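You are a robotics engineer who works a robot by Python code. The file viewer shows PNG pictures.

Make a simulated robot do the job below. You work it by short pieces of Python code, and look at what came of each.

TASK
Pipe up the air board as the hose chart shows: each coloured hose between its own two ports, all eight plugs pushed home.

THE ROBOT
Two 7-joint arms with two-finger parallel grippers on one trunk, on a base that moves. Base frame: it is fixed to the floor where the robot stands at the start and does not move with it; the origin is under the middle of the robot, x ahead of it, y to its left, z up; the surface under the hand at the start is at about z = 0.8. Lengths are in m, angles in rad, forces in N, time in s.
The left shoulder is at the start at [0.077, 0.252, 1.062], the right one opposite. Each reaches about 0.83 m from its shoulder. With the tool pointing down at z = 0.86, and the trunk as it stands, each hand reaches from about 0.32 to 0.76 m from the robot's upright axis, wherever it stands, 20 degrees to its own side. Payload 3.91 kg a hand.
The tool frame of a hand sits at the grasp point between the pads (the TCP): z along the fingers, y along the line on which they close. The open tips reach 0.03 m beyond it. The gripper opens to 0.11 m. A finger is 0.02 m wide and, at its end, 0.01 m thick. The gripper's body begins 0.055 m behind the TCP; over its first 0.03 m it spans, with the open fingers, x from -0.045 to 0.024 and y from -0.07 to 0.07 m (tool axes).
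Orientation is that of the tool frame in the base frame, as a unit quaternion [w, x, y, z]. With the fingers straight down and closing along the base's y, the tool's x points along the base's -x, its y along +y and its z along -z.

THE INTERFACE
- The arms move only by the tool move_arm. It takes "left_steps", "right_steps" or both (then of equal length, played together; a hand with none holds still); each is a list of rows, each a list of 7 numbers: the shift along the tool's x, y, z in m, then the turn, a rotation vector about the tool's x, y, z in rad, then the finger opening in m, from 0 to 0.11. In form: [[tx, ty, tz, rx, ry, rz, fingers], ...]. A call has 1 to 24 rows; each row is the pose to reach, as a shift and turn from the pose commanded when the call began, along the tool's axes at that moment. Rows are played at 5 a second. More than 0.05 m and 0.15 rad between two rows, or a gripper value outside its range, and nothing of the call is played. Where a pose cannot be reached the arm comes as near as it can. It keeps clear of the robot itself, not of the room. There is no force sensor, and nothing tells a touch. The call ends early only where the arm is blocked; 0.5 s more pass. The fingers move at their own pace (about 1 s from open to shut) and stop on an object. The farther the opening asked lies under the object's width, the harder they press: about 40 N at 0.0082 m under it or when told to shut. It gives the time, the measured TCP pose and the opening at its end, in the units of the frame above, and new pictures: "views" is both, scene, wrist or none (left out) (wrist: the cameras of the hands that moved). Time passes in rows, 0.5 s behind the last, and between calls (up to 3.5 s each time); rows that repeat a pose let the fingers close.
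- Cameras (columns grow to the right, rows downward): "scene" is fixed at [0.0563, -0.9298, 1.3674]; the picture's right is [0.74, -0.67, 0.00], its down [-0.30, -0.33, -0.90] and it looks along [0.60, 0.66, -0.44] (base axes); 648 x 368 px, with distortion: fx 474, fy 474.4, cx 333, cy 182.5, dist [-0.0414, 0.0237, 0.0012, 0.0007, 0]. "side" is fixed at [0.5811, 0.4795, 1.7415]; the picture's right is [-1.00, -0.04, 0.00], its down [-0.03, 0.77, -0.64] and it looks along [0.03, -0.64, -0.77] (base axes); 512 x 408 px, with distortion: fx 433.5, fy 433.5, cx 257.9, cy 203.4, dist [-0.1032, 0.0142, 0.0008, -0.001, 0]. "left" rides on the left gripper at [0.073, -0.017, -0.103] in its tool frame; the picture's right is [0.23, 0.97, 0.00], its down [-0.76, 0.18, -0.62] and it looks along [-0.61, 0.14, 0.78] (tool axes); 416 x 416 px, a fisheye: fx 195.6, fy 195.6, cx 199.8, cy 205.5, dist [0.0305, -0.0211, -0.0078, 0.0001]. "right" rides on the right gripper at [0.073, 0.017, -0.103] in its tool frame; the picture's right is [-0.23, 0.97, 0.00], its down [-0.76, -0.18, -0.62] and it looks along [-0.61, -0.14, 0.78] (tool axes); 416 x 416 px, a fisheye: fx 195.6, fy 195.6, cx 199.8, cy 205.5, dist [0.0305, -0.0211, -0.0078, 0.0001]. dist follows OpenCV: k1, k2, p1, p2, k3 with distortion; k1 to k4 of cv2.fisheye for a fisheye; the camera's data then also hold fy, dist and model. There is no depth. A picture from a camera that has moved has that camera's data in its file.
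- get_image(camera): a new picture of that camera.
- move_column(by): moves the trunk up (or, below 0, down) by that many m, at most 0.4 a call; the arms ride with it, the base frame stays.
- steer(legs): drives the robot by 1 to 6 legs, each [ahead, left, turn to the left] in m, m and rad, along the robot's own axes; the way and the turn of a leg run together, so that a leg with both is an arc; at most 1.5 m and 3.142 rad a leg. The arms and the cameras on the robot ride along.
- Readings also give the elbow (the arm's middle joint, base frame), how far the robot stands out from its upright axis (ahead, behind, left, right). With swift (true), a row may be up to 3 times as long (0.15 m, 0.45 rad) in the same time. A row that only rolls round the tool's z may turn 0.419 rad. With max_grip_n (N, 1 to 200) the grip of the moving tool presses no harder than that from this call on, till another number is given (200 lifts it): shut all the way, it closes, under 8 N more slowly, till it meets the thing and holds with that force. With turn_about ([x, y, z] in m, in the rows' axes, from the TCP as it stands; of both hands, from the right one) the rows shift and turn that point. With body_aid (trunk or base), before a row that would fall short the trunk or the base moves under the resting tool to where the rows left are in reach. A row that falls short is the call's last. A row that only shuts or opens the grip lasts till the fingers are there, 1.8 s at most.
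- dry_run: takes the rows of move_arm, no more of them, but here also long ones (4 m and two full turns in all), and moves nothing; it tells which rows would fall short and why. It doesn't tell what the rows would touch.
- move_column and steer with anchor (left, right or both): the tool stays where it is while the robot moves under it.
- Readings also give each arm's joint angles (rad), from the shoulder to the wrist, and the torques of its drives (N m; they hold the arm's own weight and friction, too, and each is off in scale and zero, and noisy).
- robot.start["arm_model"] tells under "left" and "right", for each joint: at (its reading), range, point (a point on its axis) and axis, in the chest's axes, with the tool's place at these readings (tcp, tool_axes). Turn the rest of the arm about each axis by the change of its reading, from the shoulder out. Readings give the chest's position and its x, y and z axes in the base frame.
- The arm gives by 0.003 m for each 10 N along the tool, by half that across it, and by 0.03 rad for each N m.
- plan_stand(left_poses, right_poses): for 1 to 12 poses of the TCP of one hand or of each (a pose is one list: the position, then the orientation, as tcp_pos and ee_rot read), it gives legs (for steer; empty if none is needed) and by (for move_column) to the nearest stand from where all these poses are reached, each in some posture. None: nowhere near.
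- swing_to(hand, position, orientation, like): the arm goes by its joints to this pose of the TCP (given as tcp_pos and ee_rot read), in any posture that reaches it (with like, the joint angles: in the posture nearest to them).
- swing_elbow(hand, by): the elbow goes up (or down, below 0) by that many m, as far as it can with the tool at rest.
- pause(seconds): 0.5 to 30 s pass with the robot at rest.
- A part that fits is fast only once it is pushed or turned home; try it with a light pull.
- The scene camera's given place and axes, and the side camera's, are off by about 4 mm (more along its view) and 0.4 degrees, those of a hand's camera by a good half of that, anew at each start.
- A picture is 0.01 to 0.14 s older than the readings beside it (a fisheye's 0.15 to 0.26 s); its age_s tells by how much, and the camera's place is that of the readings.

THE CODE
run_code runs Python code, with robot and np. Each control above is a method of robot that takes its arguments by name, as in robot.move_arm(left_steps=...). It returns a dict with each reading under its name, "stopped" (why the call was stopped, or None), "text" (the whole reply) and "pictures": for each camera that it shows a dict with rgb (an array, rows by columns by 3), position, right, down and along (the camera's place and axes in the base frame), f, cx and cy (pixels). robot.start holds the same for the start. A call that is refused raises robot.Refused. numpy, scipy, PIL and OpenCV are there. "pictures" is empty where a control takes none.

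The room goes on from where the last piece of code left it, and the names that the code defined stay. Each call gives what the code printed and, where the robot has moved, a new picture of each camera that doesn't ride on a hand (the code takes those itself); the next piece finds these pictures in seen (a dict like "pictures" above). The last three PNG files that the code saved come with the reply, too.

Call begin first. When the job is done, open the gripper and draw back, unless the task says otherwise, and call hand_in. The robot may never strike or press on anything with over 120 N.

Request:
begin()

```text
The code runs in /workdir/runs/start0.
time_s: 0.0
left_tcp_pos: [0.423, 0.0802, 1.0662]
left_ee_rot: [0.0, 0.0, 1.0, 0.001]
left_grip_width: 0.1099
left_joint angles: [2.271, 0.393, -1.121, 1.85, -1.288, 2.011, -1.592]
left_joint torques: [14.23, 0.92, 9.66, -1.74, -0.04, -0.12, 0.04]
left_elbow: [0.3909, 0.3549, 1.1172]
right_tcp_pos: [0.4146, -0.2879, 1.1188]
right_ee_rot: [0.001, 0.0, 1.0, 0.0]
right_grip_width: 0.1101
right_joint angles: [0.262, 2.344, 0.712, 1.908, 2.349, -1.559, 0.73]
right_joint torques: [12.63, 9.15, 6.2, -3.78, 0.04, 0.05, 0.05]
right_elbow: [0.1712, -0.4758, 1.2916]
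trunk travel left (down, up): [-0.325, 0.189]
robot x, y, heading: [-0.0008, -0.0038, -0.003]
stands out: [0.48, 0.311, 0.424, 0.557]
chest position: [0.059, 0.0002, 1.0731]
chest axes: [[0.8457, 0.0, -0.5337], [0.0, 1.0, 0.0], [0.5337, 0.0, 0.8457]]
at 0 s; pictures: scene, side
```

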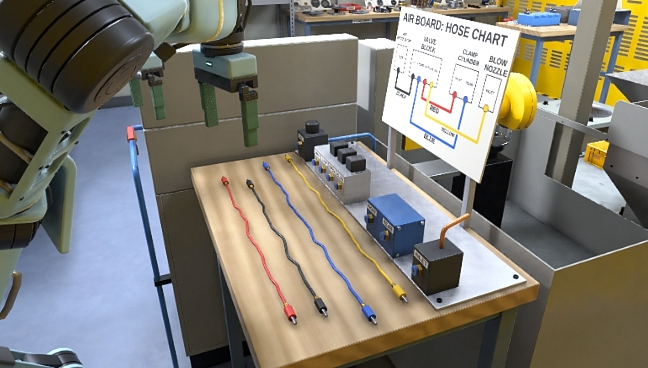

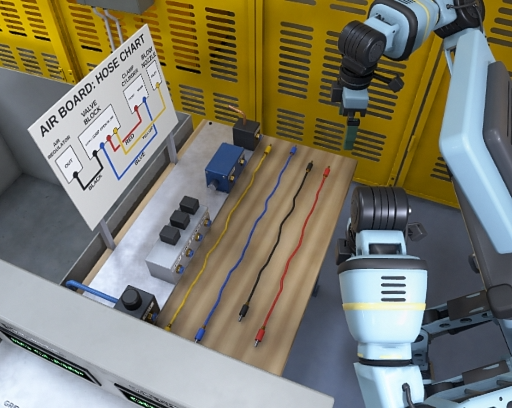

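```python
import numpy as np, cv2
from PIL import Image
print(robot.start.keys())
print(robot.start['arm_model'])
for k,v in robot.start['pictures'].items():
    print(k,{a:(b if a!='rgb' else b.shape) for a,b in v.items()})
def save(p,name,s=2):
    im=Image.fromarray(p['rgb'] if isinstance(p,dict) else p)
    im=im.resize((int(im.width*s),int(im.height*s)),Image.LANCZOS); im.save(name)
L=robot.get_image(camera='left'); R=robot.get_image(camera='right')
print(L.keys()); print(L['text'])
pl=L['pictures']['left']; pr=R['pictures']['right']
print({a:(b if a!='rgb' else b.shape) for a,b in pl.items()})
save(pl,'l.png'); save(pr,'r.png'); save(robot.start['pictures']['scene'],'s.png',2.5)
```

```text
dict_keys(['stopped', 'text', 'time_s', 'left_tcp_pos', 'left_ee_rot', 'left_grip_width', 'left_joint angles', 'left_joint torques', 'left_elbow', 'right_tcp_pos', 'right_ee_rot', 'right_grip_width', 'right_joint angles', 'right_joint torques', 'right_elbow', 'trunk travel left (down, up)', 'robot x, y, heading', 'stands out', 'chest position', 'chest axes', 'pictures', 'arm_model'])
{'left': {'at': [2.26998, 0.392, -1.11998, 1.85005, -1.28893, 2.00992, -1.59157], 'range': [[-1.15192, 2.96706], [-0.40143, 2.56563], [-2.56563, 2.56563], [0.03491, 2.51327], [-2.86234, 2.86234], [-2.00713, 2.00713], [-3.00197, 3.00197]], 'point': [[0.02, 0.182, 0.0], [0.02, 0.252, 0.0], [0.0906, 0.2901, 0.0594], [0.2549, 0.3542, 0.2146], [0.2544, 0.2694, 0.2726], [0.2102, 0.0803, 0.3498], [0.2395, 0.0803, 0.3033]], 'axis': [[0.0, -1.0, 0.0], [-0.6435, 0.0, 0.7654], [-0.7074, -0.382, -0.5947], [0.7066, -0.4027, -0.5818], [0.2116, 0.9049, -0.3693], [0.8451, 0.0204, 0.5341], [-0.5343, 0.0001, 0.8453]], 'slides': [False, False, False, False, False, False, False], 'tcp': [0.3117, 0.0803, 0.1891], 'tool_axes':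 [[-0.8453, 0.0004, -0.5343], [0.0004, 1.0, 0.0002], [0.5343, -0.0001, -0.8453]]}, 'right': {'at': [0.26215, 2.3445, 0.7114, 1.90712, 2.35009, -1.55928, 0.73007], 'range': [[-1.15192, 2.96706], [-0.40143, 2.56563], [-2.56563, 2.56563], [0.03491, 2.51327], [-2.86234, 2.86234], [-2.00713, 2.00713], [-3.00197, 3.00197]], 'point': [[0.02, -0.182, 0.0], [0.02, -0.252, 0.0], [0.0019, -0.3234, 0.0674], [-0.022, -0.4764, 0.244], [0.0415, -0.4266, 0.3077], [0.1744, -0.2873, 0.3889], [0.2038, -0.2873, 0.3424]], 'axis': [[0.0, -1.0, 0.0], [-0.9658, 0.0, -0.2592], [-0.1811, -0.7153, 0.675], [-0.771, 0.5294, 0.3541], [0.6361, 0.6667, 0.3884], [0.5635, -0.7453, 0.3565], [0.5344, -0.0002, -0.8452]], 'slides': [False, False, False, False, False, False, False], 'tcp': [0.2759, -0.2873, 0.2283], 'tool_axes': [[-0.8452, 0.0002, -0.5344], [0.0002, 1.0, -0.0001], [0.5344, -0.0002, -0.8452]]}}
scene {'position': array([ 0.0563, -0.9298,  1.3674]), 'right': array([ 0.7405, -0.672 ,  0.    ]), 'down': array([-0.2981, -0.3285, -0.8962]), 'along': array([ 0.6023,  0.6637, -0.4436]), 'f': 474.0, 'cx': 333.0, 'cy': 182.5, 'fy': 474.4, 'dist': array([-0.0414,  0.0237,  0.0012,  0.0007,  0.    ]), 'model': 'radial', 'age_s': 0.043, 'rgb': (368, 648, 3)}
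right {'position': array([ 0.3424, -0.27  ,  1.2221]), 'right': array([ 2.262e-01,  9.741e-01, -8.000e-04]), 'down': array([ 0.7614, -0.1763,  0.6238]), 'along': array([ 0.6075, -0.1417, -0.7816]), 'f': 195.6, 'cx': 199.8, 'cy': 205.5, 'fy': 195.6, 'dist': array([ 0.0305, -0.0211, -0.0078,  0.0001]), 'model': 'fisheye', 'age_s': 0.188, 'rgb': (416, 416, 3)}
left {'position': array([0.3529, 0.0625, 1.1694]), 'right': array([-0.2259,  0.9741,  0.001 ]), 'down': array([0.7618, 0.1761, 0.6234]), 'along': array([ 0.6071,  0.1416, -0.7819]), 'f': 195.6, 'cx': 199.8, 'cy': 205.5, 'fy': 195.6, 'dist': array([ 0.0305, -0.0211, -0.0078,  0.0001]), 'model': 'fisheye', 'age_s': 0.219, 'rgb': (416, 416, 3)}
side {'position': array([0.5811, 0.4795, 1.7415]), 'right': array([-0.999 , -0.0438,  0.    ]), 'down': array([-0.0338,  0.7703, -0.6368]), 'along': array([ 0.0279, -0.6362, -0.771 ]), 'f': 433.5, 'cx': 257.9, 'cy': 203.4, 'fy': 433.5, 'dist': array([-0.1032,  0.0142,  0.0008, -0.001 ,  0.    ]), 'model': 'radial', 'age_s': 0.041, 'rgb': (408, 512, 3)}
dict_keys(['stopped', 'text', 'taken', 'pictures'])
taken
{'position': array([0.3529, 0.0625, 1.1694]), 'right': array([-0.2259,  0.9741,  0.001 ]), 'down': array([0.7618, 0.1761, 0.6234]), 'along': array([ 0.6071,  0.1416, -0.7819]), 'f': 195.6, 'cx': 199.8, 'cy': 205.5, 'fy': 195.6, 'dist': array([ 0.0305, -0.0211, -0.0078,  0.0001]), 'model': 'fisheye', 'age_s': 0.219, 'rgb': (416, 416, 3)}
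at 0 s; pictures: l.png, r.png, s.png
```

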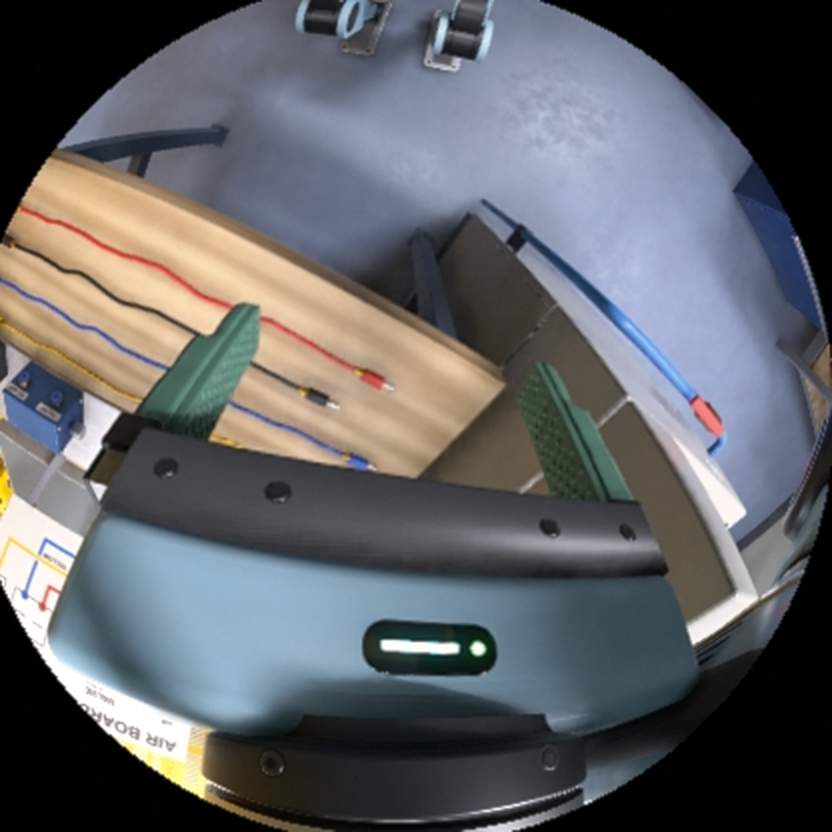

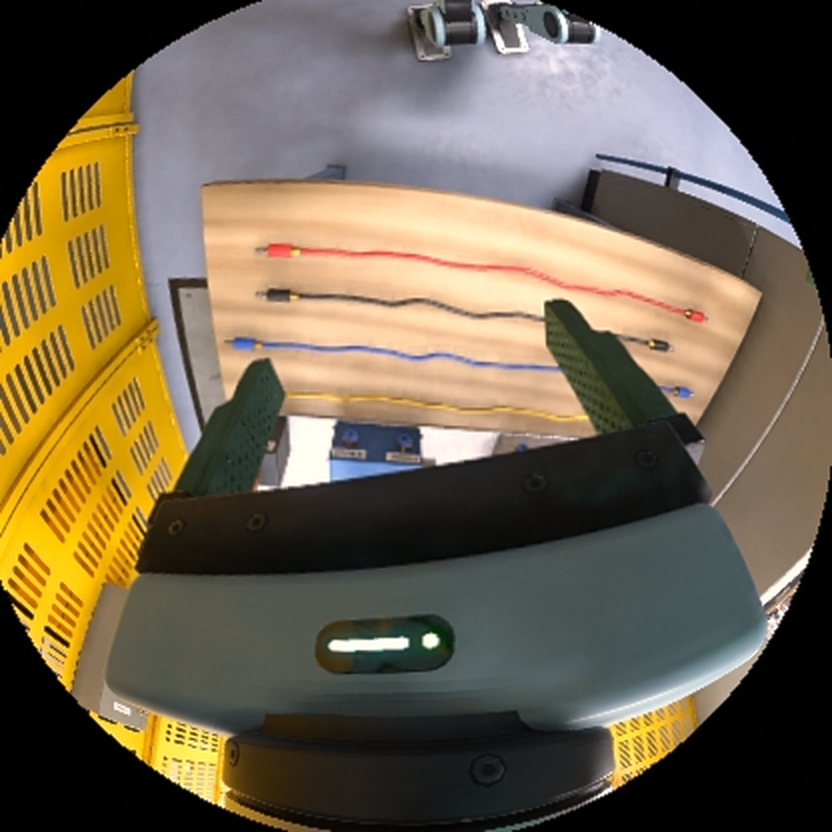

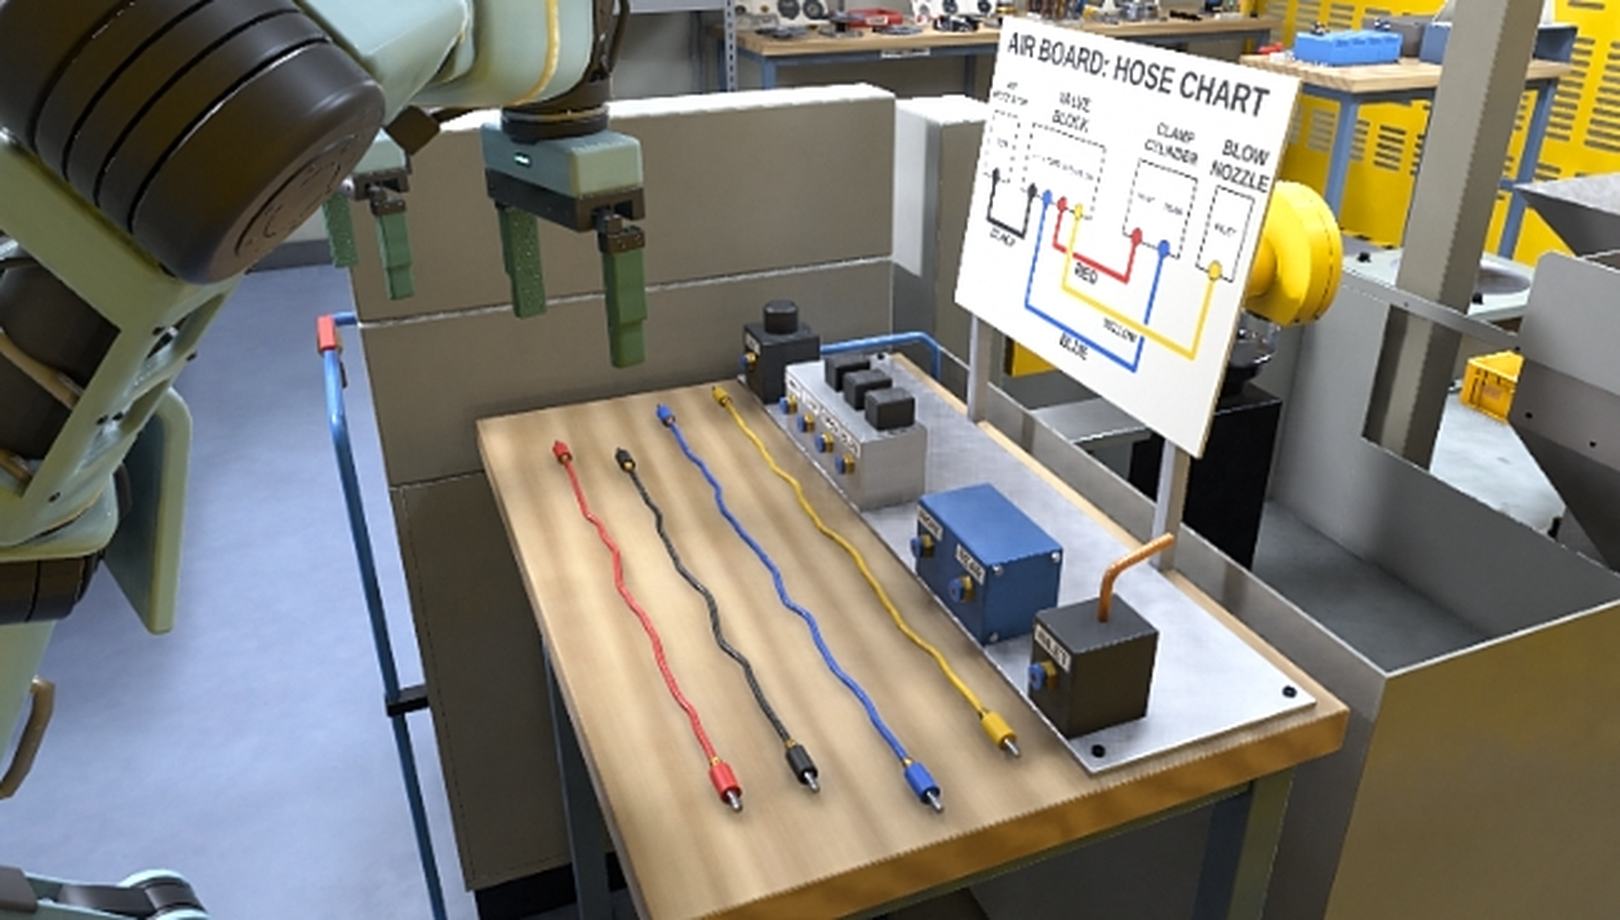

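```python
from scipy.spatial.transform import Rotation as Rot
def K(p): return np.array([[p['f'],0,p['cx']],[0,p.get('fy',p['f']),p['cy']],[0,0,1.]])
def Rc(p): return np.array([p['right'],p['down'],p['along']],float)
def ray(p,uv):
    uv=np.array(uv,float).reshape(-1,1,2)
    if p['model']=='fisheye': n=cv2.fisheye.undistortPoints(uv,K(p),np.array(p['dist'],float))
    else: n=cv2.undistortPoints(uv,K(p),np.array(p['dist'],float))
    n=n.reshape(-1,2); d=np.c_[n,np.ones(len(n))]@Rc(p)
    d/=np.linalg.norm(d,axis=1)[:,None]
    return d[0] if len(d)==1 else d
def proj(p,X):
    X=np.array(X,float).reshape(-1,3); c=(X-p['position'])@Rc(p).T
    if p['model']=='fisheye':
        r=np.hypot(c[:,0],c[:,1]); th=np.arctan2(r,c[:,2]); k=p['dist']
        td=th*(1+k[0]*th**2+k[1]*th**4+k[2]*th**6+k[3]*th**8)
        uv=np.c_[p['f']*td*c[:,0]/r+p['cx'],p['fy']*td*c[:,1]/r+p['cy']]
    else:
        uv=cv2.projectPoints(c,np.zeros(3),np.zeros(3),K(p),np.array(p['dist'],float))[0].reshape(-1,2)
    return uv[0] if len(uv)==1 else uv
def onz(p,uv,z):
    d=ray(p,uv); o=np.array(p['position'])
    return o+d*((z-o[2])/d[...,2])[...,None] if d.ndim>1 else o+d*(z-o[2])/d[2]
def tri(obs):
    A=np.zeros((3,3)); b=np.zeros(3)
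    for p,uv in obs:
        d=ray(p,uv); M=np.eye(3)-np.outer(d,d); A+=M; b+=M@p['position']
    X=np.linalg.solve(A,b)
    return X,[np.round(proj(p,X)-uv,1).tolist() for p,uv in obs]
def crop(p,box,name,s=5,grid=10,pts=None):
    rgb=p['rgb'] if isinstance(p,dict) else p
    x0,y0,x1,y1=[int(v) for v in box]
    im=np.array(Image.fromarray(rgb).crop((x0,y0,x1,y1)).resize(((x1-x0)*s,(y1-y0)*s),Image.BICUBIC))
    im=np.ascontiguousarray(im)
    if grid:
        for x in range((x0//grid+1)*grid,x1,grid):
            X=int((x-x0+.5)*s); cv2.line(im,(X,0),(X,8),(255,0,255),1); cv2.putText(im,str(x),(X-12,20),0,0.38,(255,0,255),1)
        for y in range((y0//grid+1)*grid,y1,grid):
            Y=int((y-y0+.5)*s); cv2.line(im,(0,Y),(8,Y),(255,0,255),1); cv2.putText(im,str(y),(10,Y+4),0,0.38,(255,0,255),1)
    if pts is not None:
        for u,v in np.array(pts).reshape(-1,2):
            cv2.drawMarker(im,(int((u-x0+.5)*s),int((v-y0+.5)*s)),(0,255,0),cv2.MARKER_CROSS,9,1)
    if name: Image.fromarray(im).save(name)
    return im
S0=robot.start['pictures']['scene']; D0=robot.start['pictures']['side']
crop(D0,(20,20,200,240),'a.png',6,20)
crop(D0,(100,100,360,370),'b.png',5,20)
crop(S0,(200,100,480,340),'c.png',5,20)
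```

```text
at 0 s; pictures: a.png, b.png, c.png
```

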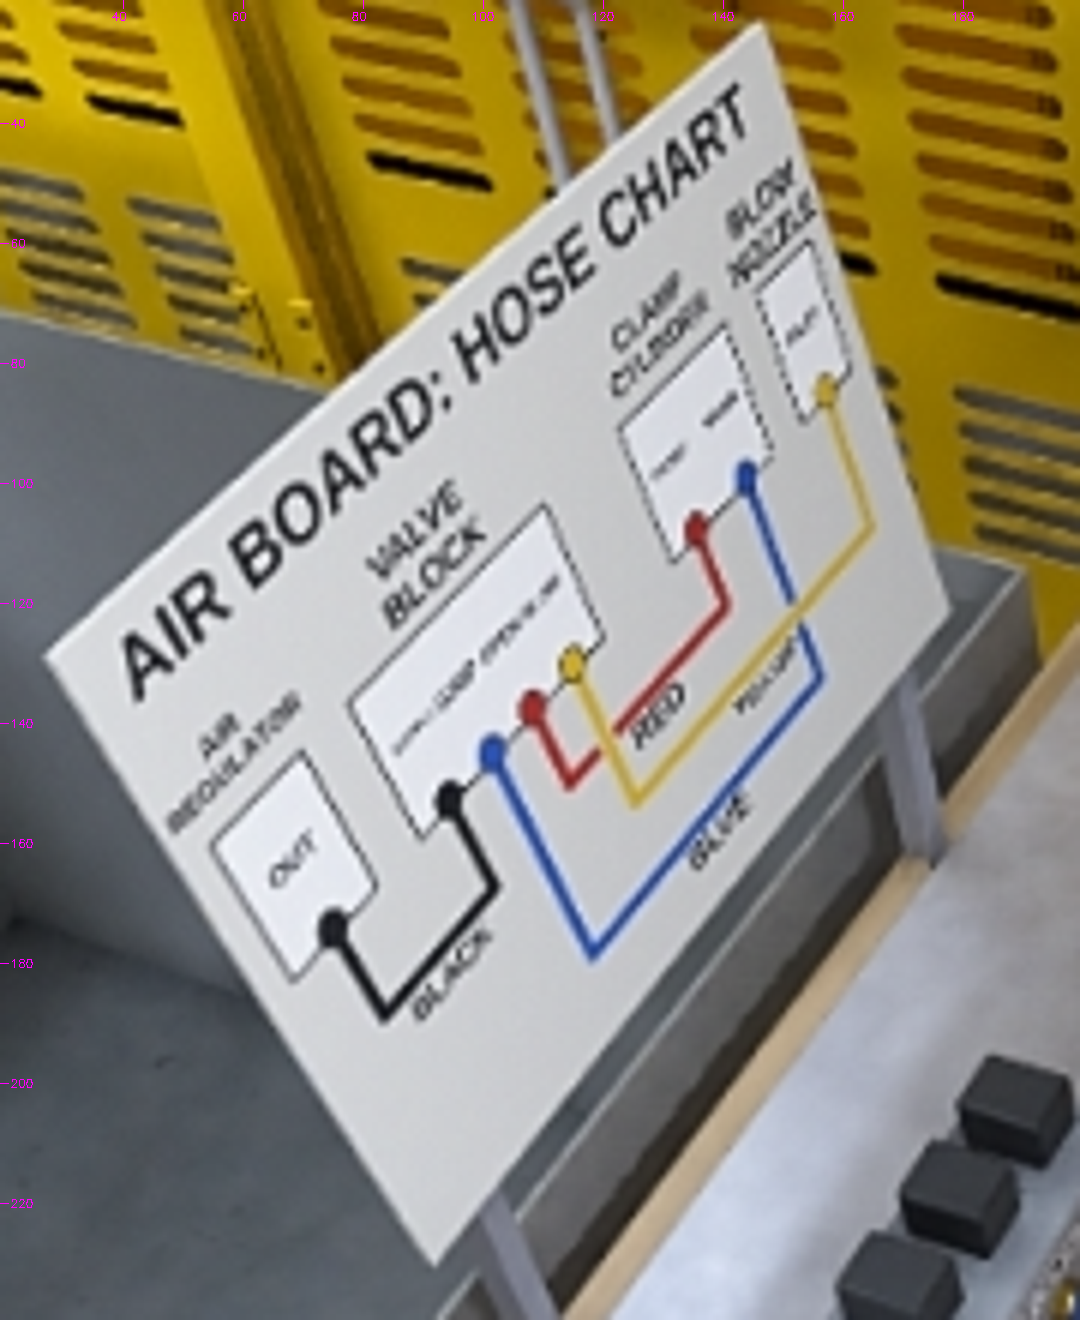

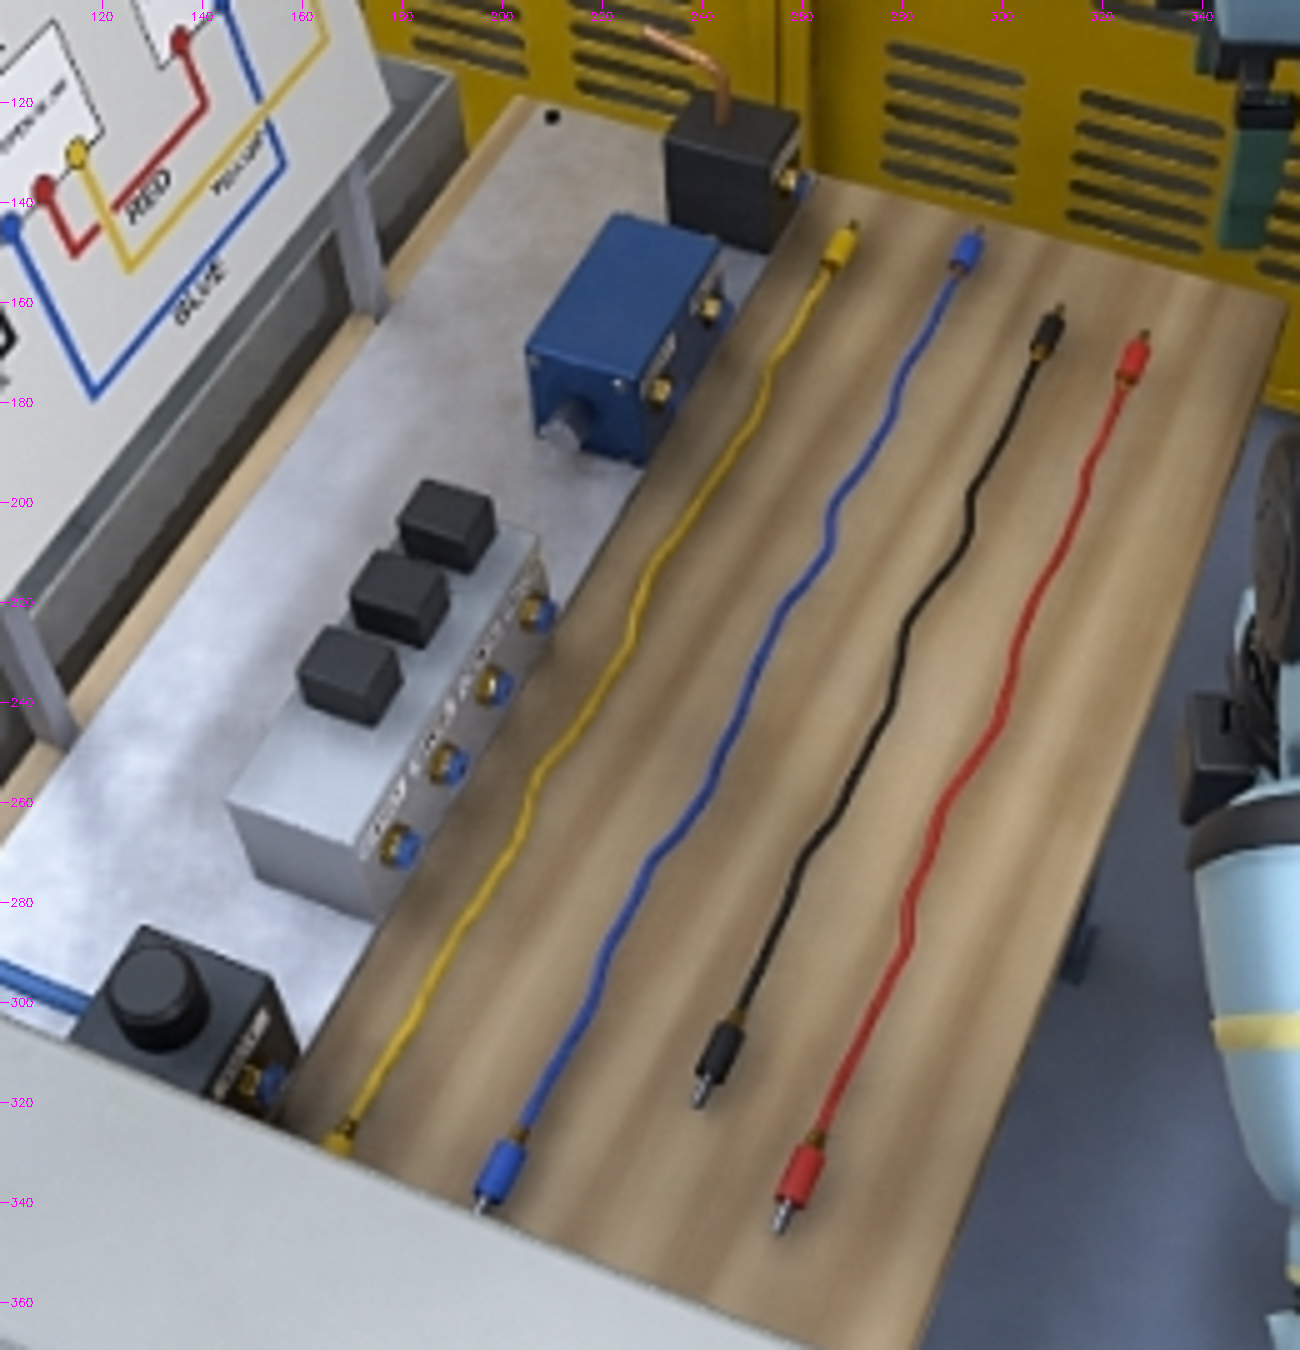

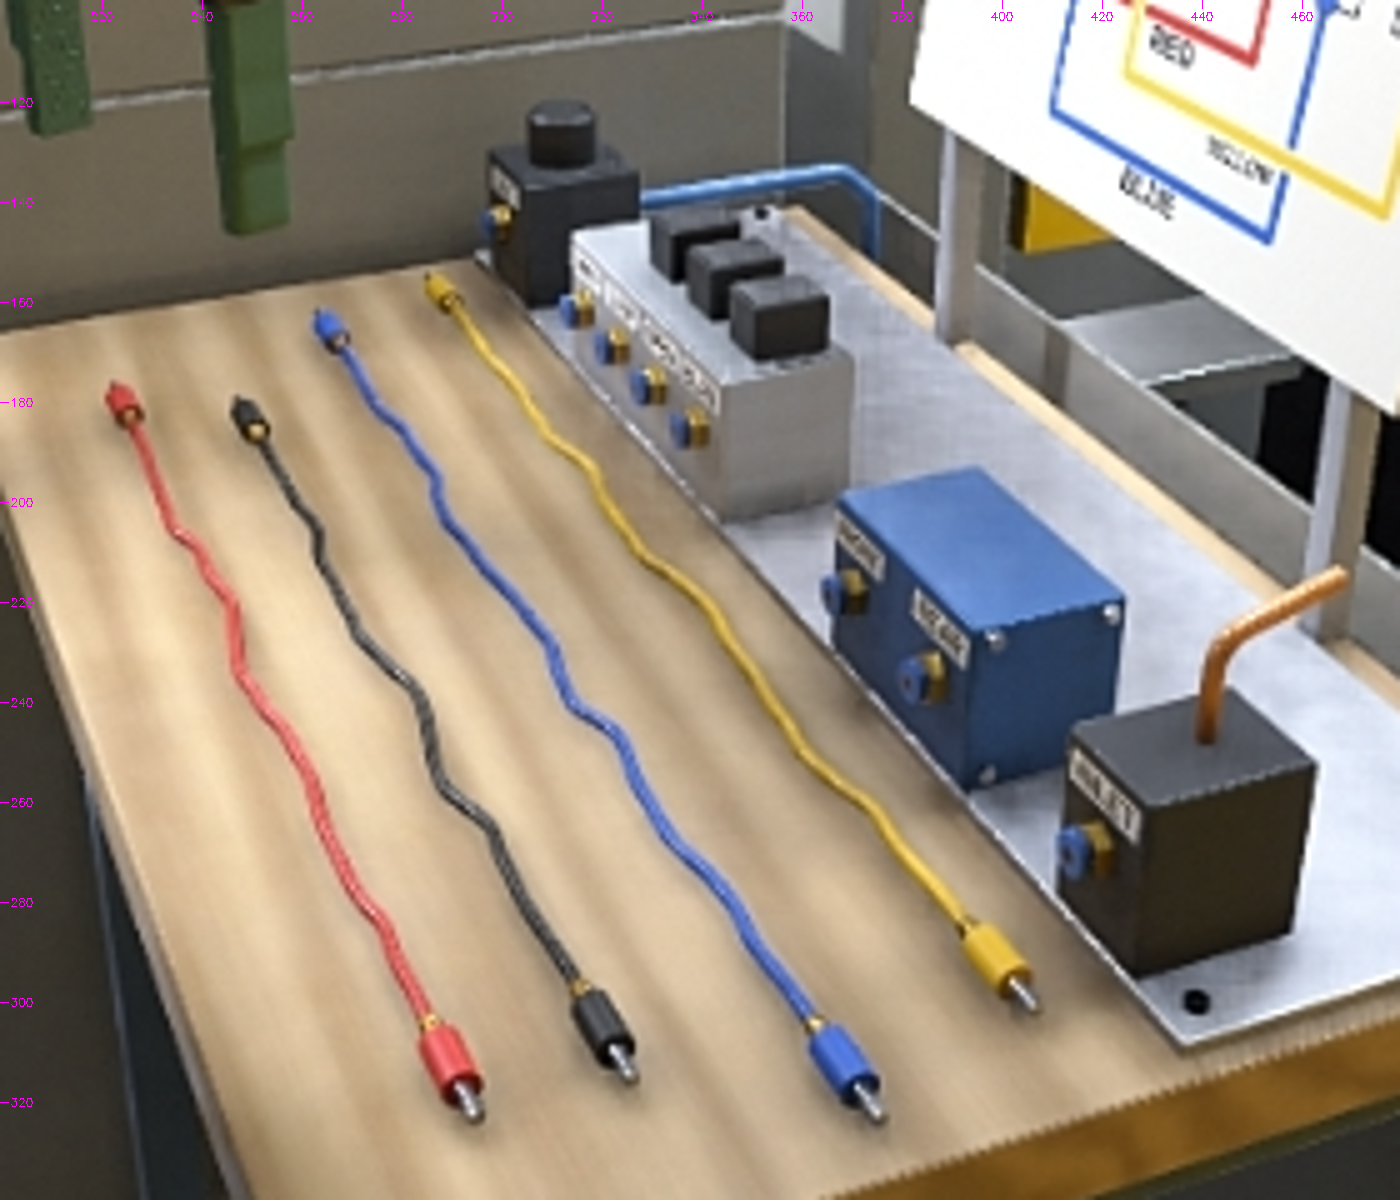

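```python
np.set_printoptions(precision=4,suppress=True)
def b2(x,y): return (100+x/5-.5,100+y/5-.5)
def c2(x,y): return (200+x/5-.5,100+y/5-.5)
feat={
'redR':((450,1060),(1133,358)),'blackR':((603,1025),(1048,333)),'blueR':((845,1062),(966,250)),'yelR':((997,962),(840,246)),
'redRtip':((477,1115),(1145,333)),'blackRtip':((632,1077),(1060,306)),'blueRtip':((880,1115),(980,227)),'yelRtip':((1035,1006),(855,222)),
'redL':((123,402),(800,1177)),'blackL':((247,415),(720,1050)),'blueL':((330,328),(500,1172)),
'OUT':((487,222),(275,1087)),'SUPPLY':((566,311),(408,850)),'CLAMP':((602,347),(457,768)),'OPEN':((638,386),(503,688)),'BLOW':((678,430),(545,615)),
'FRONT':((830,596),(680,393)),'REAR':((908,679),(727,310)),'INLET':((1071,853),(808,184)),
'valveTopFR':((721,381),(536,533)),'valveTopFL':((572,232),(352,843)),
'blueTopFR':((968,630),(719,238)),'blueTopFL':((838,494),(638,383)),'blueTopBR':((1124,597),(615,212)),'blueTopBL':((975,466),(526,346)),
'screw':((1290*0+1196,1001),None),
}
P={}
for k,(a,b) in feat.items():
    if b is None: continue
    X,e=tri([(S0,c2(*a)),(D0,b2(*b))]); P[k]=X; print(k,X,e)
X,e=tri([(S0,(1290/2.5,692/2.5)),(D0,b2(552,117))]);print('screw',X,e)
X,e=tri([(S0,(1004/2.5,16/2.5)),(D0,(20+45/6,20+657/6))]);print('chart TL',X,e)
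X,e=tri([(S0,(1300/2.5,75/2.5)),(D0,(20+762/6,20+22/6))]);print('chart TR',X,e)
X,e=tri([(S0,(955/2.5,298/2.5)),(D0,(20+435/6,20+1267/6))]);print('chart BL',X,e)
X,e=tri([(S0,(1200/2.5,458/2.5)),(D0,(20+950/6,20+610/6))]);print('chart BR',X,e)
print('bench near right',onz(D0,b2(1283,298),0.8),'bench far right',onz(D0,b2(517,97),0.8), onz(S0,(1348/2.5,712/2.5),.8))
print('bench near left',onz(S0,(478/2.5,422/2.5),.8),'far left',onz(S0,c2(795,207),.8))
```

```text
redR [ 0.4189 -0.4188  0.8149] [[-0.6, 0.2], [-0.3, -0.2]]
blackR [ 0.4692 -0.439   0.8136] [[-0.9, 0.4], [-0.5, -0.3]]
blueR [ 0.5177 -0.5088  0.8139] [[-0.9, 0.5], [-0.5, -0.3]]
yelR [ 0.5959 -0.5091  0.8137] [[-0.8, 0.5], [-0.4, -0.4]]
redRtip [ 0.4105 -0.4431  0.8121] [[-1.0, 0.4], [-0.5, -0.3]]
blackRtip [ 0.4608 -0.4639  0.8119] [[-0.9, 0.4], [-0.5, -0.3]]
blueRtip [ 0.5089 -0.5328  0.8119] [[-1.2, 0.6], [-0.6, -0.4]]
yelRtip [ 0.5876 -0.533   0.8128] [[-1.2, 0.7], [-0.6, -0.5]]
redL [0.596 0.096 0.819] [[-0.7, 0.2], [-0.8, -0.4]]
blackL [0.6352 0.0365 0.8201] [[-0.6, 0.2], [-0.6, -0.4]]
blueL [0.7304 0.0995 0.8193] [[-0.9, 0.4], [-1.0, -0.7]]
OUT [0.8289 0.0818 0.861 ] [[-1.4, 0.7], [-1.6, -1.2]]
SUPPLY [ 0.7872 -0.041   0.8586] [[-0.8, 0.5], [-0.8, -0.7]]
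CLAMP [ 0.771  -0.0883  0.8584] [[-1.0, 0.6], [-1.0, -0.8]]
OPEN [ 0.7541 -0.1358  0.8589] [[-0.9, 0.5], [-0.8, -0.7]]
BLOW [ 0.7383 -0.1829  0.8575] [[-0.8, 0.5], [-0.7, -0.6]]
FRONT [ 0.681  -0.3401  0.8576] [[-0.9, 0.5], [-0.6, -0.5]]
REAR [ 0.6585 -0.4057  0.8578] [[-0.7, 0.4], [-0.4, -0.4]]
INLET [ 0.6175 -0.5198  0.8559] [[-1.5, 0.9], [-0.8, -0.7]]
valveTopFR [ 0.7424 -0.2087  0.8915] [[-0.6, 0.4], [-0.5, -0.4]]
valveTopFL [ 0.8061 -0.0237  0.8929] [[-1.0, 0.6], [-1.1, -0.9]]
blueTopFR [ 0.6636 -0.4309  0.89  ] [[-0.4, 0.3], [-0.3, -0.3]]
blueTopFL [ 0.7027 -0.3197  0.8888] [[-1.8, 1.1], [-1.2, -1.1]]
blueTopBR [ 0.7271 -0.4544  0.8883] [[-1.3, 0.9], [-0.7, -0.8]]
blueTopBL [ 0.7654 -0.3431  0.8898] [[-1.2, 0.9], [-0.8, -0.9]]
screw [ 0.791  -0.629   0.8124] [[-1.6, 1.1], [-0.7, -0.9]]
chart TL [ 1.0361 -0.1045  1.2334] [[-1.3, 1.8], [-1.6, -2.5]]
chart TR [ 0.8957 -0.5019  1.2329] [[-2.2, 3.1], [-1.0, -2.5]]
chart BL [ 0.9955 -0.0893  0.9381] [[-1.9, 1.5], [-2.0, -2.1]]
chart BR [ 0.8573 -0.4888  0.9341] [[-2.0, 1.7], [-1.1, -1.5]]
bench near right [ 0.3187 -0.4888  0.8   ] bench far right [ 0.8171 -0.6595  0.8   ] [ 0.8229 -0.6648  0.8   ]
bench near left [0.5843 0.2595 0.8   ] far left [1.0953 0.0906 0.8   ]
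at 0 s; pictures: none, as the robot has not moved
```

```python
pp=np.array([P[k] for k in ['OUT','SUPPLY','CLAMP','OPEN','BLOW','FRONT','REAR','INLET']])
d=np.linalg.svd(pp[:,:2]-pp[:,:2].mean(0))[2][0]; d*=np.sign(d[1])
TH=-np.arctan2(d[0],d[1]); print(np.degrees(TH))
def setB(th):
    global TH,B
    TH=th; B=Rot.from_euler('z',th).as_matrix()  # columns u,v,z
setB(TH)
def toB(X): return np.array(X)@B
def frB(X): return np.array(X)@B.T
for k in P: print(k,toB(P[k]))
def onv(p,uv,v,ax=1):
    d=toB(ray(p,uv)); o=toB(p['position']); return o+d*(v-o[ax])/d[ax]
print('bench NL',toB(onz(S0,(478/2.5,422/2.5),.808)),toB(onz(pl,(505/2,380/2),.808)),toB(onz(pr,(762/2,294/2),.808)))
print('bench NR',toB(onz(D0,b2(1283,298),.808)),toB(onz(pr,(203/2,184/2),.808)))
for v in (0.44,0.47,0.5):
    print(v,'part top far',onv(S0,(895/2.5,97/2.5),v),'side edge',onv(D0,b2(0,1012),v),onv(D0,b2(815,1348),v),'left cam',onv(pl,(745/2,597/2),v))
print('part near floor',toB(onz(pl,(472/2,214/2),0.0)),toB(onz(S0,(470/2.5,890/2.5),0.1)))
X,e=tri([(S0,(327/2.5,333/2.5)),(pl,(708/2,415/2))]);print('cart handle',toB(X),e)
print('feet',toB(onz(pl,(445/2,68/2),0.0)),toB(onz(pl,(360/2,52/2),0.0)),toB(onz(pr,(432/2,60/2),0.0)))
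print('lockers',toB(onz(pr,(133/2,130/2),0.0)),toB(onz(pr,(155/2,330/2),0.0)))
save(D0,'a.png',2.5)
```

```text
-19.429754644110137
redR [ 0.5344 -0.2556  0.8149]
blackR [ 0.5885 -0.2579  0.8136]
blueR [ 0.6574 -0.3076  0.8139]
yelR [ 0.7313 -0.2819  0.8137]
redRtip [ 0.5345 -0.2814  0.8121]
blackRtip [ 0.5889 -0.2842  0.8119]
blueRtip [ 0.6572 -0.3331  0.8119]
yelRtip [ 0.7315 -0.3072  0.8128]
redL [0.5302 0.2888 0.819 ]
blackL [0.5869 0.2457 0.8201]
blueL [0.6557 0.3368 0.8193]
OUT [0.7544 0.3529 0.861 ]
SUPPLY [0.756  0.2232 0.8586]
CLAMP [0.7564 0.1732 0.8584]
OPEN [0.7563 0.1227 0.8589]
BLOW [0.7571 0.0732 0.8575]
FRONT [ 0.7554 -0.0942  0.8576]
REAR [ 0.756  -0.1635  0.8578]
INLET [ 0.7552 -0.2848  0.8559]
valveTopFR [0.7696 0.0502 0.8915]
valveTopFL [0.768  0.2458 0.8929]
blueTopFR [ 0.7691 -0.1856  0.89  ]
blueTopFL [ 0.769  -0.0678  0.8888]
blueTopBR [ 0.8368 -0.1867  0.8883]
blueTopBL [ 0.8359 -0.0689  0.8898]
bench NL [0.4632 0.4208 0.808 ] [0.4525 0.4083 0.808 ] [0.4588 0.4087 0.808 ]
bench NR [ 0.4625 -0.3464  0.808 ] [ 0.4566 -0.3473  0.808 ]
0.44 part top far [0.988 0.44  1.129] side edge [0.7591 0.44   1.0824] [0.4637 0.44   1.0825] left cam [0.3522 0.44   1.1228]
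0.47 part top far [1.0024 0.47   1.1235] side edge [0.705  0.47   1.1786] [0.4527 0.47   1.1787] left cam [0.3568 0.47   1.1175]
0.5 part top far [1.0169 0.5    1.118 ] side edge [0.6509 0.5    1.2749] [0.4417 0.5    1.2749] left cam [0.3614 0.5    1.1122]
part near floor [0.3648 0.4616 0.    ] [0.3616 0.4444 0.1   ]
cart handle [0.3146 0.6516 0.8578] [[-0.7, 0.2], [-0.5, 0.6]]
feet [0.0458 0.1517 0.    ] [ 0.1249 -0.0663  0.    ] [ 0.1324 -0.0824  0.    ]
lockers [ 0.3139 -1.0274  0.    ] [ 1.0869 -1.0258  0.    ]
at 0 s; pictures: a.png
```

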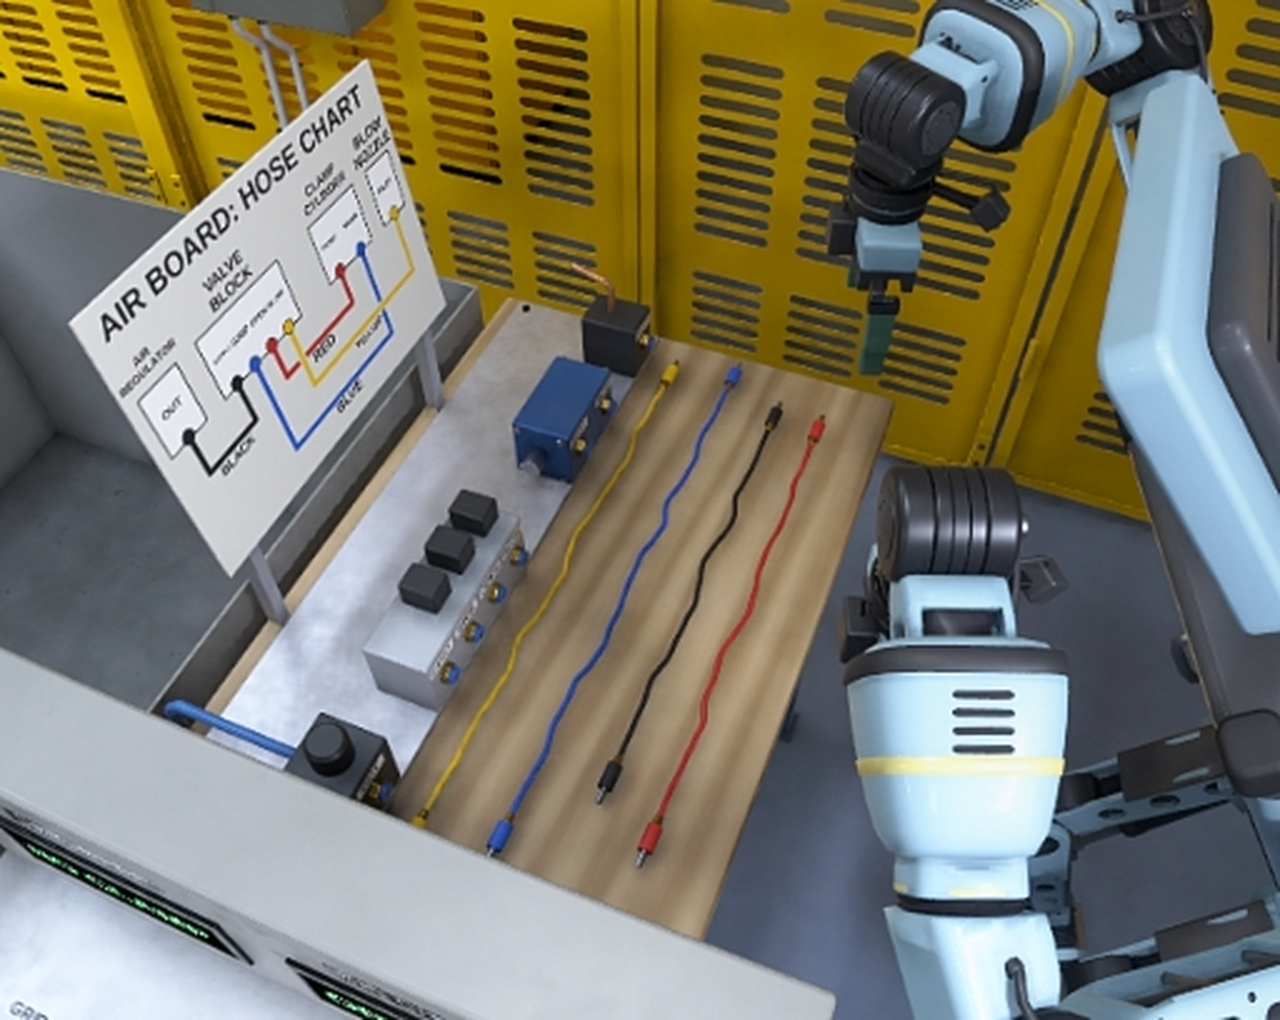

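```python
from scipy.optimize import least_squares
AM=robot.start['arm_model']
def fk(h,q,cp,cR):
    m=AM[h]; R=np.eye(3); t=np.zeros(3); pts=[]
    for i in range(7):
        p=np.array(m['point'][i]); a=np.array(m['axis'][i]); a=a/np.linalg.norm(a)
        pts.append(R@p+t)
        Ri=Rot.from_rotvec(a*(q[i]-m['at'][i])).as_matrix()
        t=R@(p-Ri@p)+t; R=R@Ri
    tcp=R@np.array(m['tcp'])+t; TR=R@np.array(m['tool_axes']).T
    return cp+cR@tcp, cR@TR, cp+np.array(pts)@cR.T
st=robot.start
cp0=np.array(st['chest position']); cR0=np.array(st['chest axes']).T
print(fk('left',st['left_joint angles'],cp0,cR0))
DOWN=np.diag([-1.,1,-1])
def Rtool(yaw,pitch=0,roll=0):
    # bench frame; yaw: direction of tool -x (stem) from +u ; pitch>0: fingers lean toward stem direction (hand back)
    return Rot.from_euler('z',yaw).as_matrix()@Rot.from_euler('x',roll).as_matrix()@Rot.from_euler('y',-pitch).as_matrix()@DOWN
def ik(h,p,R,cp,cR,q0,elb=None,w=0.02):
    rg=np.array(AM[h]['range'])
    def f(q):
        a,b,pts=fk(h,q,cp,cR)
        r=[(a-p)*10,Rot.from_matrix(b@R.T).as_rotvec()*3,(q-q0)*0.002]
        if elb is not None: r.append([(pts[3][2]-elb)*0.5])
        return np.concatenate(r)
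    s=least_squares(f,np.clip(q0,rg[:,0]+1e-3,rg[:,1]-1e-3),bounds=(rg[:,0],rg[:,1]))
    a,b,pts=fk(h,s.x,cp,cR)
    return s.x,np.linalg.norm(a-p)+0.3*np.linalg.norm(Rot.from_matrix(b@R.T).as_rotvec()),pts
u0,v0=0.14,-0.05
cp=np.array([u0+0.059,v0,1.0731])
for name,p,yaw in [('OUT',(0.72,0.352,0.88),0),('yelL',(0.72,0.36,0.84),np.pi/2),('redL',(0.53,0.29,0.84),np.pi/2),('BLOW',(0.72,0.07,0.88),0),('blkR',(0.495,-0.2,0.84),-np.pi/2)]:
    for ez in (1.0,1.1,1.2,1.3):
        q,e,pts=ik('left',np.array(p),Rtool(yaw),cp,cR0,np.array([1.5,1.0,-1.0,1.3,-1.5,1.5,-1.0]),ez)
        print(name,ez,round(e,4),np.round(q,2),'elbow',np.round(pts[3],3))
```

```text
(array([0.4236, 0.0811, 1.0668]), array([[-1.    ,  0.0001,  0.0005],
       [ 0.0001,  1.    ,  0.0017],
       [-0.0005,  0.0018, -1.    ]]), array([[0.0759, 0.1822, 1.0624],
       [0.0759, 0.2522, 1.0624],
       [0.1673, 0.2904, 1.0751],
       [0.389 , 0.3547, 1.1188],
       [0.4196, 0.2699, 1.1681],
       [0.4235, 0.0807, 1.2568],
       [0.4235, 0.0808, 1.2019]]))
OUT 1.0 0.0 [ 1.78  0.9  -0.99  1.41 -1.84  1.83 -2.72] elbow [0.435 0.447 1.   ]
OUT 1.1 0.0 [ 2.35  0.95 -1.88  1.41 -1.43  1.46 -2.7 ] elbow [0.431 0.455 1.1  ]
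OUT 1.2 0.0 [ 2.73  0.75 -2.57  1.41 -1.01  1.14 -2.82] elbow [0.441 0.418 1.184]
OUT 1.3 0.0002 [ 2.73  0.75 -2.57  1.41 -1.02  1.14 -2.82] elbow [0.441 0.418 1.184]
yelL 1.0 0.0 [ 1.79  0.93 -1.13  1.4  -1.8   1.69 -1.17] elbow [0.427 0.453 1.   ]
yelL 1.1 0.0 [ 2.36  0.93 -2.03  1.4  -1.38  1.32 -1.16] elbow [0.434 0.453 1.1  ]
yelL 1.2 0.0001 [ 2.64  0.76 -2.57  1.4  -1.04  1.07 -1.26] elbow [0.448 0.42  1.164]
yelL 1.3 0.0002 [ 2.64  0.76 -2.57  1.4  -1.04  1.07 -1.26] elbow [0.448 0.42  1.164]
redL 1.0 0.0 [ 1.44  1.28 -0.9   2.26 -1.72  1.68 -0.66] elbow [0.319 0.514 1.   ]
redL 1.1 0.0 [ 2.6   1.28 -2.21  2.26 -1.59  1.34 -0.63] elbow [0.329 0.514 1.1  ]
redL 1.2 0.0002 [ 2.89  1.17 -2.57  2.26 -1.53  1.19 -0.63] elbow [0.337 0.503 1.143]
redL 1.3 0.0006 [ 2.89  1.17 -2.57  2.26 -1.53  1.19 -0.63] elbow [0.338 0.503 1.143]
BLOW 1.0 0.0 [ 1.9   0.39 -1.19  1.44 -1.83  1.83 -2.16] elbow [0.529 0.302 1.   ]
BLOW 1.1 0.0 [ 2.27  0.42 -1.76  1.44 -1.43  1.46 -2.14] elbow [0.53  0.311 1.1  ]
BLOW 1.2 0.0 [ 2.63  0.24 -2.35  1.44 -0.93  1.08 -2.31] elbow [0.515 0.261 1.2  ]
BLOW 1.3 0.0002 [ 2.73  0.12 -2.57  1.44 -0.67  0.95 -2.45] elbow [0.505 0.225 1.229]
blkR 1.0 0.0228 [ 2.77 -0.4  -2.19  1.6  -0.74  0.83  3.  ] elbow [0.465 0.049 1.224]
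blkR 1.1 0.0228 [ 2.77 -0.4  -2.19  1.6  -0.74  0.82  3.  ] elbow [0.465 0.049 1.225]
blkR 1.2 0.0228 [ 2.77 -0.4  -2.19  1.6  -0.73  0.82  3.  ] elbow [0.465 0.049 1.225]
blkR 1.3 0.0228 [ 2.77 -0.4  -2.19  1.6  -0.73  0.82  3.  ] elbow [0.465 0.049 1.225]
at 0 s; pictures: none, as the robot has not moved
```

```python
print(tri([(pl,(322/2,17/2)),(pr,(455/2,25/2))]))
print(tri([(pl,(463/2,35/2)),(pr,(575/2,28/2))]))
print(tri([(pr,(455/2,25/2)),(S0,(65,362))]))
print('bench legs',toB(onz(pl,(225/2,135/2),0)),toB(onz(pl,(420/2,232/2),0)),toB(onz(pr,(338/2,167/2),0)))
for u0,v0 in [(0.15,-0.2),(0.17,-0.25)]:
  cp=np.array([u0+0.059,v0,1.0731]); print(u0,v0)
  for name,p,yaw in [('OUT',(0.72,0.352,0.88),0),('yelL',(0.72,0.36,0.84),np.pi/2),('blueL',(0.656,0.337,0.84),np.pi/2),('redL',(0.53,0.29,0.84),np.pi/2),('BLOW',(0.72,0.07,0.88),0),('blkR',(0.495,-0.2,0.84),-np.pi/2)]:
    for ez in (1.0,1.15,):
        q,e,pts=ik('left',np.array(p),Rtool(yaw),cp,cR0,np.array([2.0,1.0,-1.5,1.3,1.5,-1.5,0.5]),ez)
        print(name,ez,round(e,4),np.round(q,2),'elbow',np.round(pts[3],3))
```

```text
(array([ 0.1247, -0.1196,  0.4529]), [[0.4, -1.3], [0.2, 1.3]])
(array([0.1231, 0.1152, 0.4527]), [[-0.4, 0.7], [-0.0, -0.6]])
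(array([ 0.1454, -0.1472,  0.6765]), [[2.5, -11.6], [23.5, -0.6]])
bench legs [ 0.5112 -0.2905  0.    ] [0.4972 0.3668 0.    ] [ 0.4941 -0.3141  0.    ]
0.15 -0.2
OUT 1.0 0.0 [ 1.72  0.98 -0.78  1.09  1.15 -1.84 -0.03] elbow [0.421 0.316 1.   ]
OUT 1.15 0.0 [ 2.66  0.91 -2.56  1.09  2.13 -1.26 -0.07] elbow [0.425 0.306 1.15 ]
yelL 1.0 0.0 [ 1.73  1.01 -0.95  1.06  1.25 -1.7   1.53] elbow [0.415 0.32  1.   ]
yelL 1.15 0.0 [ 2.57  0.91 -2.57  1.06  2.15 -1.18  1.47] elbow [0.434 0.305 1.131]
blueL 1.0 0.0 [ 1.52  1.22 -0.84  1.46  1.35 -1.69  1.73] elbow [0.349 0.356 1.   ]
blueL 1.15 0.0 [ 2.76  1.14 -2.57  1.46  1.88 -1.2   1.71] elbow [0.365 0.348 1.132]
redL 1.0 0.0002 [ 2.97  1.66 -2.46  2.04  1.49 -1.55  1.98] elbow [0.236 0.385 1.039]
redL 1.15 0.0 [ 0.53  1.87 -0.29  2.04  1.7  -1.16  1.97] elbow [0.258 0.373 1.15 ]
BLOW 1.0 0.0 [ 1.85  0.74 -1.12  1.58  1.35 -1.82  0.76] elbow [0.483 0.256 1.   ]
BLOW 1.15 0.0 [ 2.52  0.71 -2.13  1.58  1.87 -1.28  0.74] elbow [0.481 0.249 1.15 ]
blkR 1.0 0.0 [ 1.94  0.24 -1.5   2.1   1.42 -1.68  0.28] elbow [0.55  0.102 1.   ]
blkR 1.15 0.0 [ 2.43  0.17 -1.93  2.1   1.68 -1.16  0.29] elbow [0.547 0.08  1.15 ]
0.17 -0.25
OUT 1.0 0.0 [ 1.69  1.01 -0.69  1.01  1.1  -1.84 -0.17] elbow [0.429 0.274 1.   ]
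OUT 1.15 0.0 [ 2.66  0.98 -2.57  1.01  2.12 -1.29 -0.19] elbow [0.431 0.269 1.14 ]
yelL 1.0 0.0 [ 1.69  1.04 -0.86  0.97  1.21 -1.7   1.39] elbow [0.424 0.278 1.   ]
yelL 1.15 0.0001 [ 2.55  0.97 -2.57  0.97  2.16 -1.21  1.34] elbow [0.44  0.268 1.122]
blueL 1.0 0.0 [ 1.4   1.26 -0.7   1.39  1.34 -1.69  1.59] elbow [0.35  0.314 1.   ]
blueL 1.15 0.0001 [ 2.78  1.23 -2.57  1.39  1.85 -1.25  1.58] elbow [0.362 0.31  1.119]
redL 1.0 0.0 [ 2.97  1.8  -2.37  1.96  1.42 -1.66  1.8 ] elbow [0.225 0.331 1.008]
redL 1.15 0.0 [ 0.83  1.88 -0.62  1.96  1.73 -1.16  1.8 ] elbow [0.248 0.325 1.15 ]
BLOW 1.0 0.0 [ 1.8   0.87 -1.08  1.65  1.37 -1.82  0.7 ] elbow [0.472 0.24  1.   ]
BLOW 1.15 0.0 [ 2.58  0.84 -2.19  1.65  1.85 -1.28  0.68] elbow [0.471 0.233 1.15 ]
blkR 1.0 0.0 [ 1.93  0.39 -1.51  2.28  1.42 -1.68  0.31] elbow [0.559 0.1   1.   ]
blkR 1.15 0.0 [ 2.44  0.31 -1.96  2.28  1.61 -1.17  0.33] elbow [0.56  0.077 1.15 ]
at 0 s; pictures: none, as the robot has not moved
```

```python
ST=robot.start
def show(r):
    print('t',r.get('time_s'),'stopped',r['stopped'])
    for h in ('left','right'):
        q=r[h+'_ee_rot']; Rm=B.T@Rot.from_quat([q[1],q[2],q[3],q[0]]).as_matrix()
        e=Rot.from_matrix(Rm@DOWN.T).as_euler('ZXY',degrees=True)
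        print(h,'tcp',toB(r[h+'_tcp_pos']),'yaw,roll,pitch',np.round(e*[1,1,-1],1),'grip',r[h+'_grip_width'],'elb',np.round(toB(r[h+'_elbow']),3),'q',np.round(r[h+'_joint angles'],2))
    x,y,hd=r['robot x, y, heading']; print('base',np.round(toB([x,y,0])[:2],3),round(hd-TH,3),'chest',toB(r['chest position']))
r=robot.steer(legs=[[0,-0.18,0],[0,0,TH]]); show(r)
x,y,hd=r['robot x, y, heading']; cur=toB([x,y,0])
r=robot.steer(legs=[[0.18-cur[0],-0.22-cur[1],0]]); show(r); ST=r
print(r['text'])
```

```text
t 3.4 stopped None
left tcp [ 0.4833 -0.0874  1.0666] yaw,roll,pitch [ 0.1  0.  -0. ] grip 0.1099 elb [0.448 0.187 1.118] q [ 2.27  0.39 -1.12  1.85 -1.29  2.01 -1.59]
right tcp [ 0.4765 -0.4552  1.1186] yaw,roll,pitch [0.2 0.  0.1] grip 0.1101 elb [ 0.231 -0.643  1.291] q [ 0.26  2.34  0.71  1.91  2.35 -1.56  0.73]
base [ 0.059 -0.17 ] 0.001 chest [ 0.1183 -0.1672  1.0733]
t 5.0 stopped None
left tcp [ 0.6064 -0.139   1.0665] yaw,roll,pitch [-0.  0. -0.] grip 0.1099 elb [0.57  0.135 1.117] q [ 2.27  0.39 -1.12  1.85 -1.29  2.01 -1.59]
right tcp [ 0.5951 -0.5065  1.1175] yaw,roll,pitch [ 0.1  0.  -0. ] grip 0.1101 elb [ 0.351 -0.695  1.293] q [ 0.26  2.34  0.71  1.91  2.35 -1.56  0.73]
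base [ 0.179 -0.219] -0.005 chest [ 0.2406 -0.2188  1.072 ]
time_s: 5.0
left_tcp_pos: [0.5256, -0.3328, 1.0665]
left_ee_rot: [0.0, 0.169, 0.986, 0.0]
left_grip_width: 0.1099
left_joint angles: [2.271, 0.393, -1.121, 1.85, -1.29, 2.011, -1.592]
left_joint torques: [13.67, 1.32, 9.64, -1.74, -0.05, -0.04, 0.02]
left_elbow: [0.5822, -0.0618, 1.1174]
right_tcp_pos: [0.3927, -0.6756, 1.1175]
right_ee_rot: [0.0, 0.168, 0.986, 0.0]
right_grip_width: 0.1101
right_joint angles: [0.262, 2.344, 0.712, 1.908, 2.349, -1.559, 0.73]
right_joint torques: [12.33, 8.36, 6.17, -4.15, 0.11, 0.03, 0.03]
right_elbow: [0.0997, -0.7724, 1.2927]
trunk travel left (down, up): [-0.325, 0.189]
robot x, y, heading: [0.0958, -0.2655, -0.344]
stands out: [0.481, 0.311, 0.424, 0.558]
chest position: [0.1541, -0.2864, 1.072]
chest axes: [[0.7974, -0.2807, -0.5343], [0.3321, 0.9432, 0.0002], [0.5039, -0.1776, 0.8453]]
at 5 s; pictures: scene, side
```

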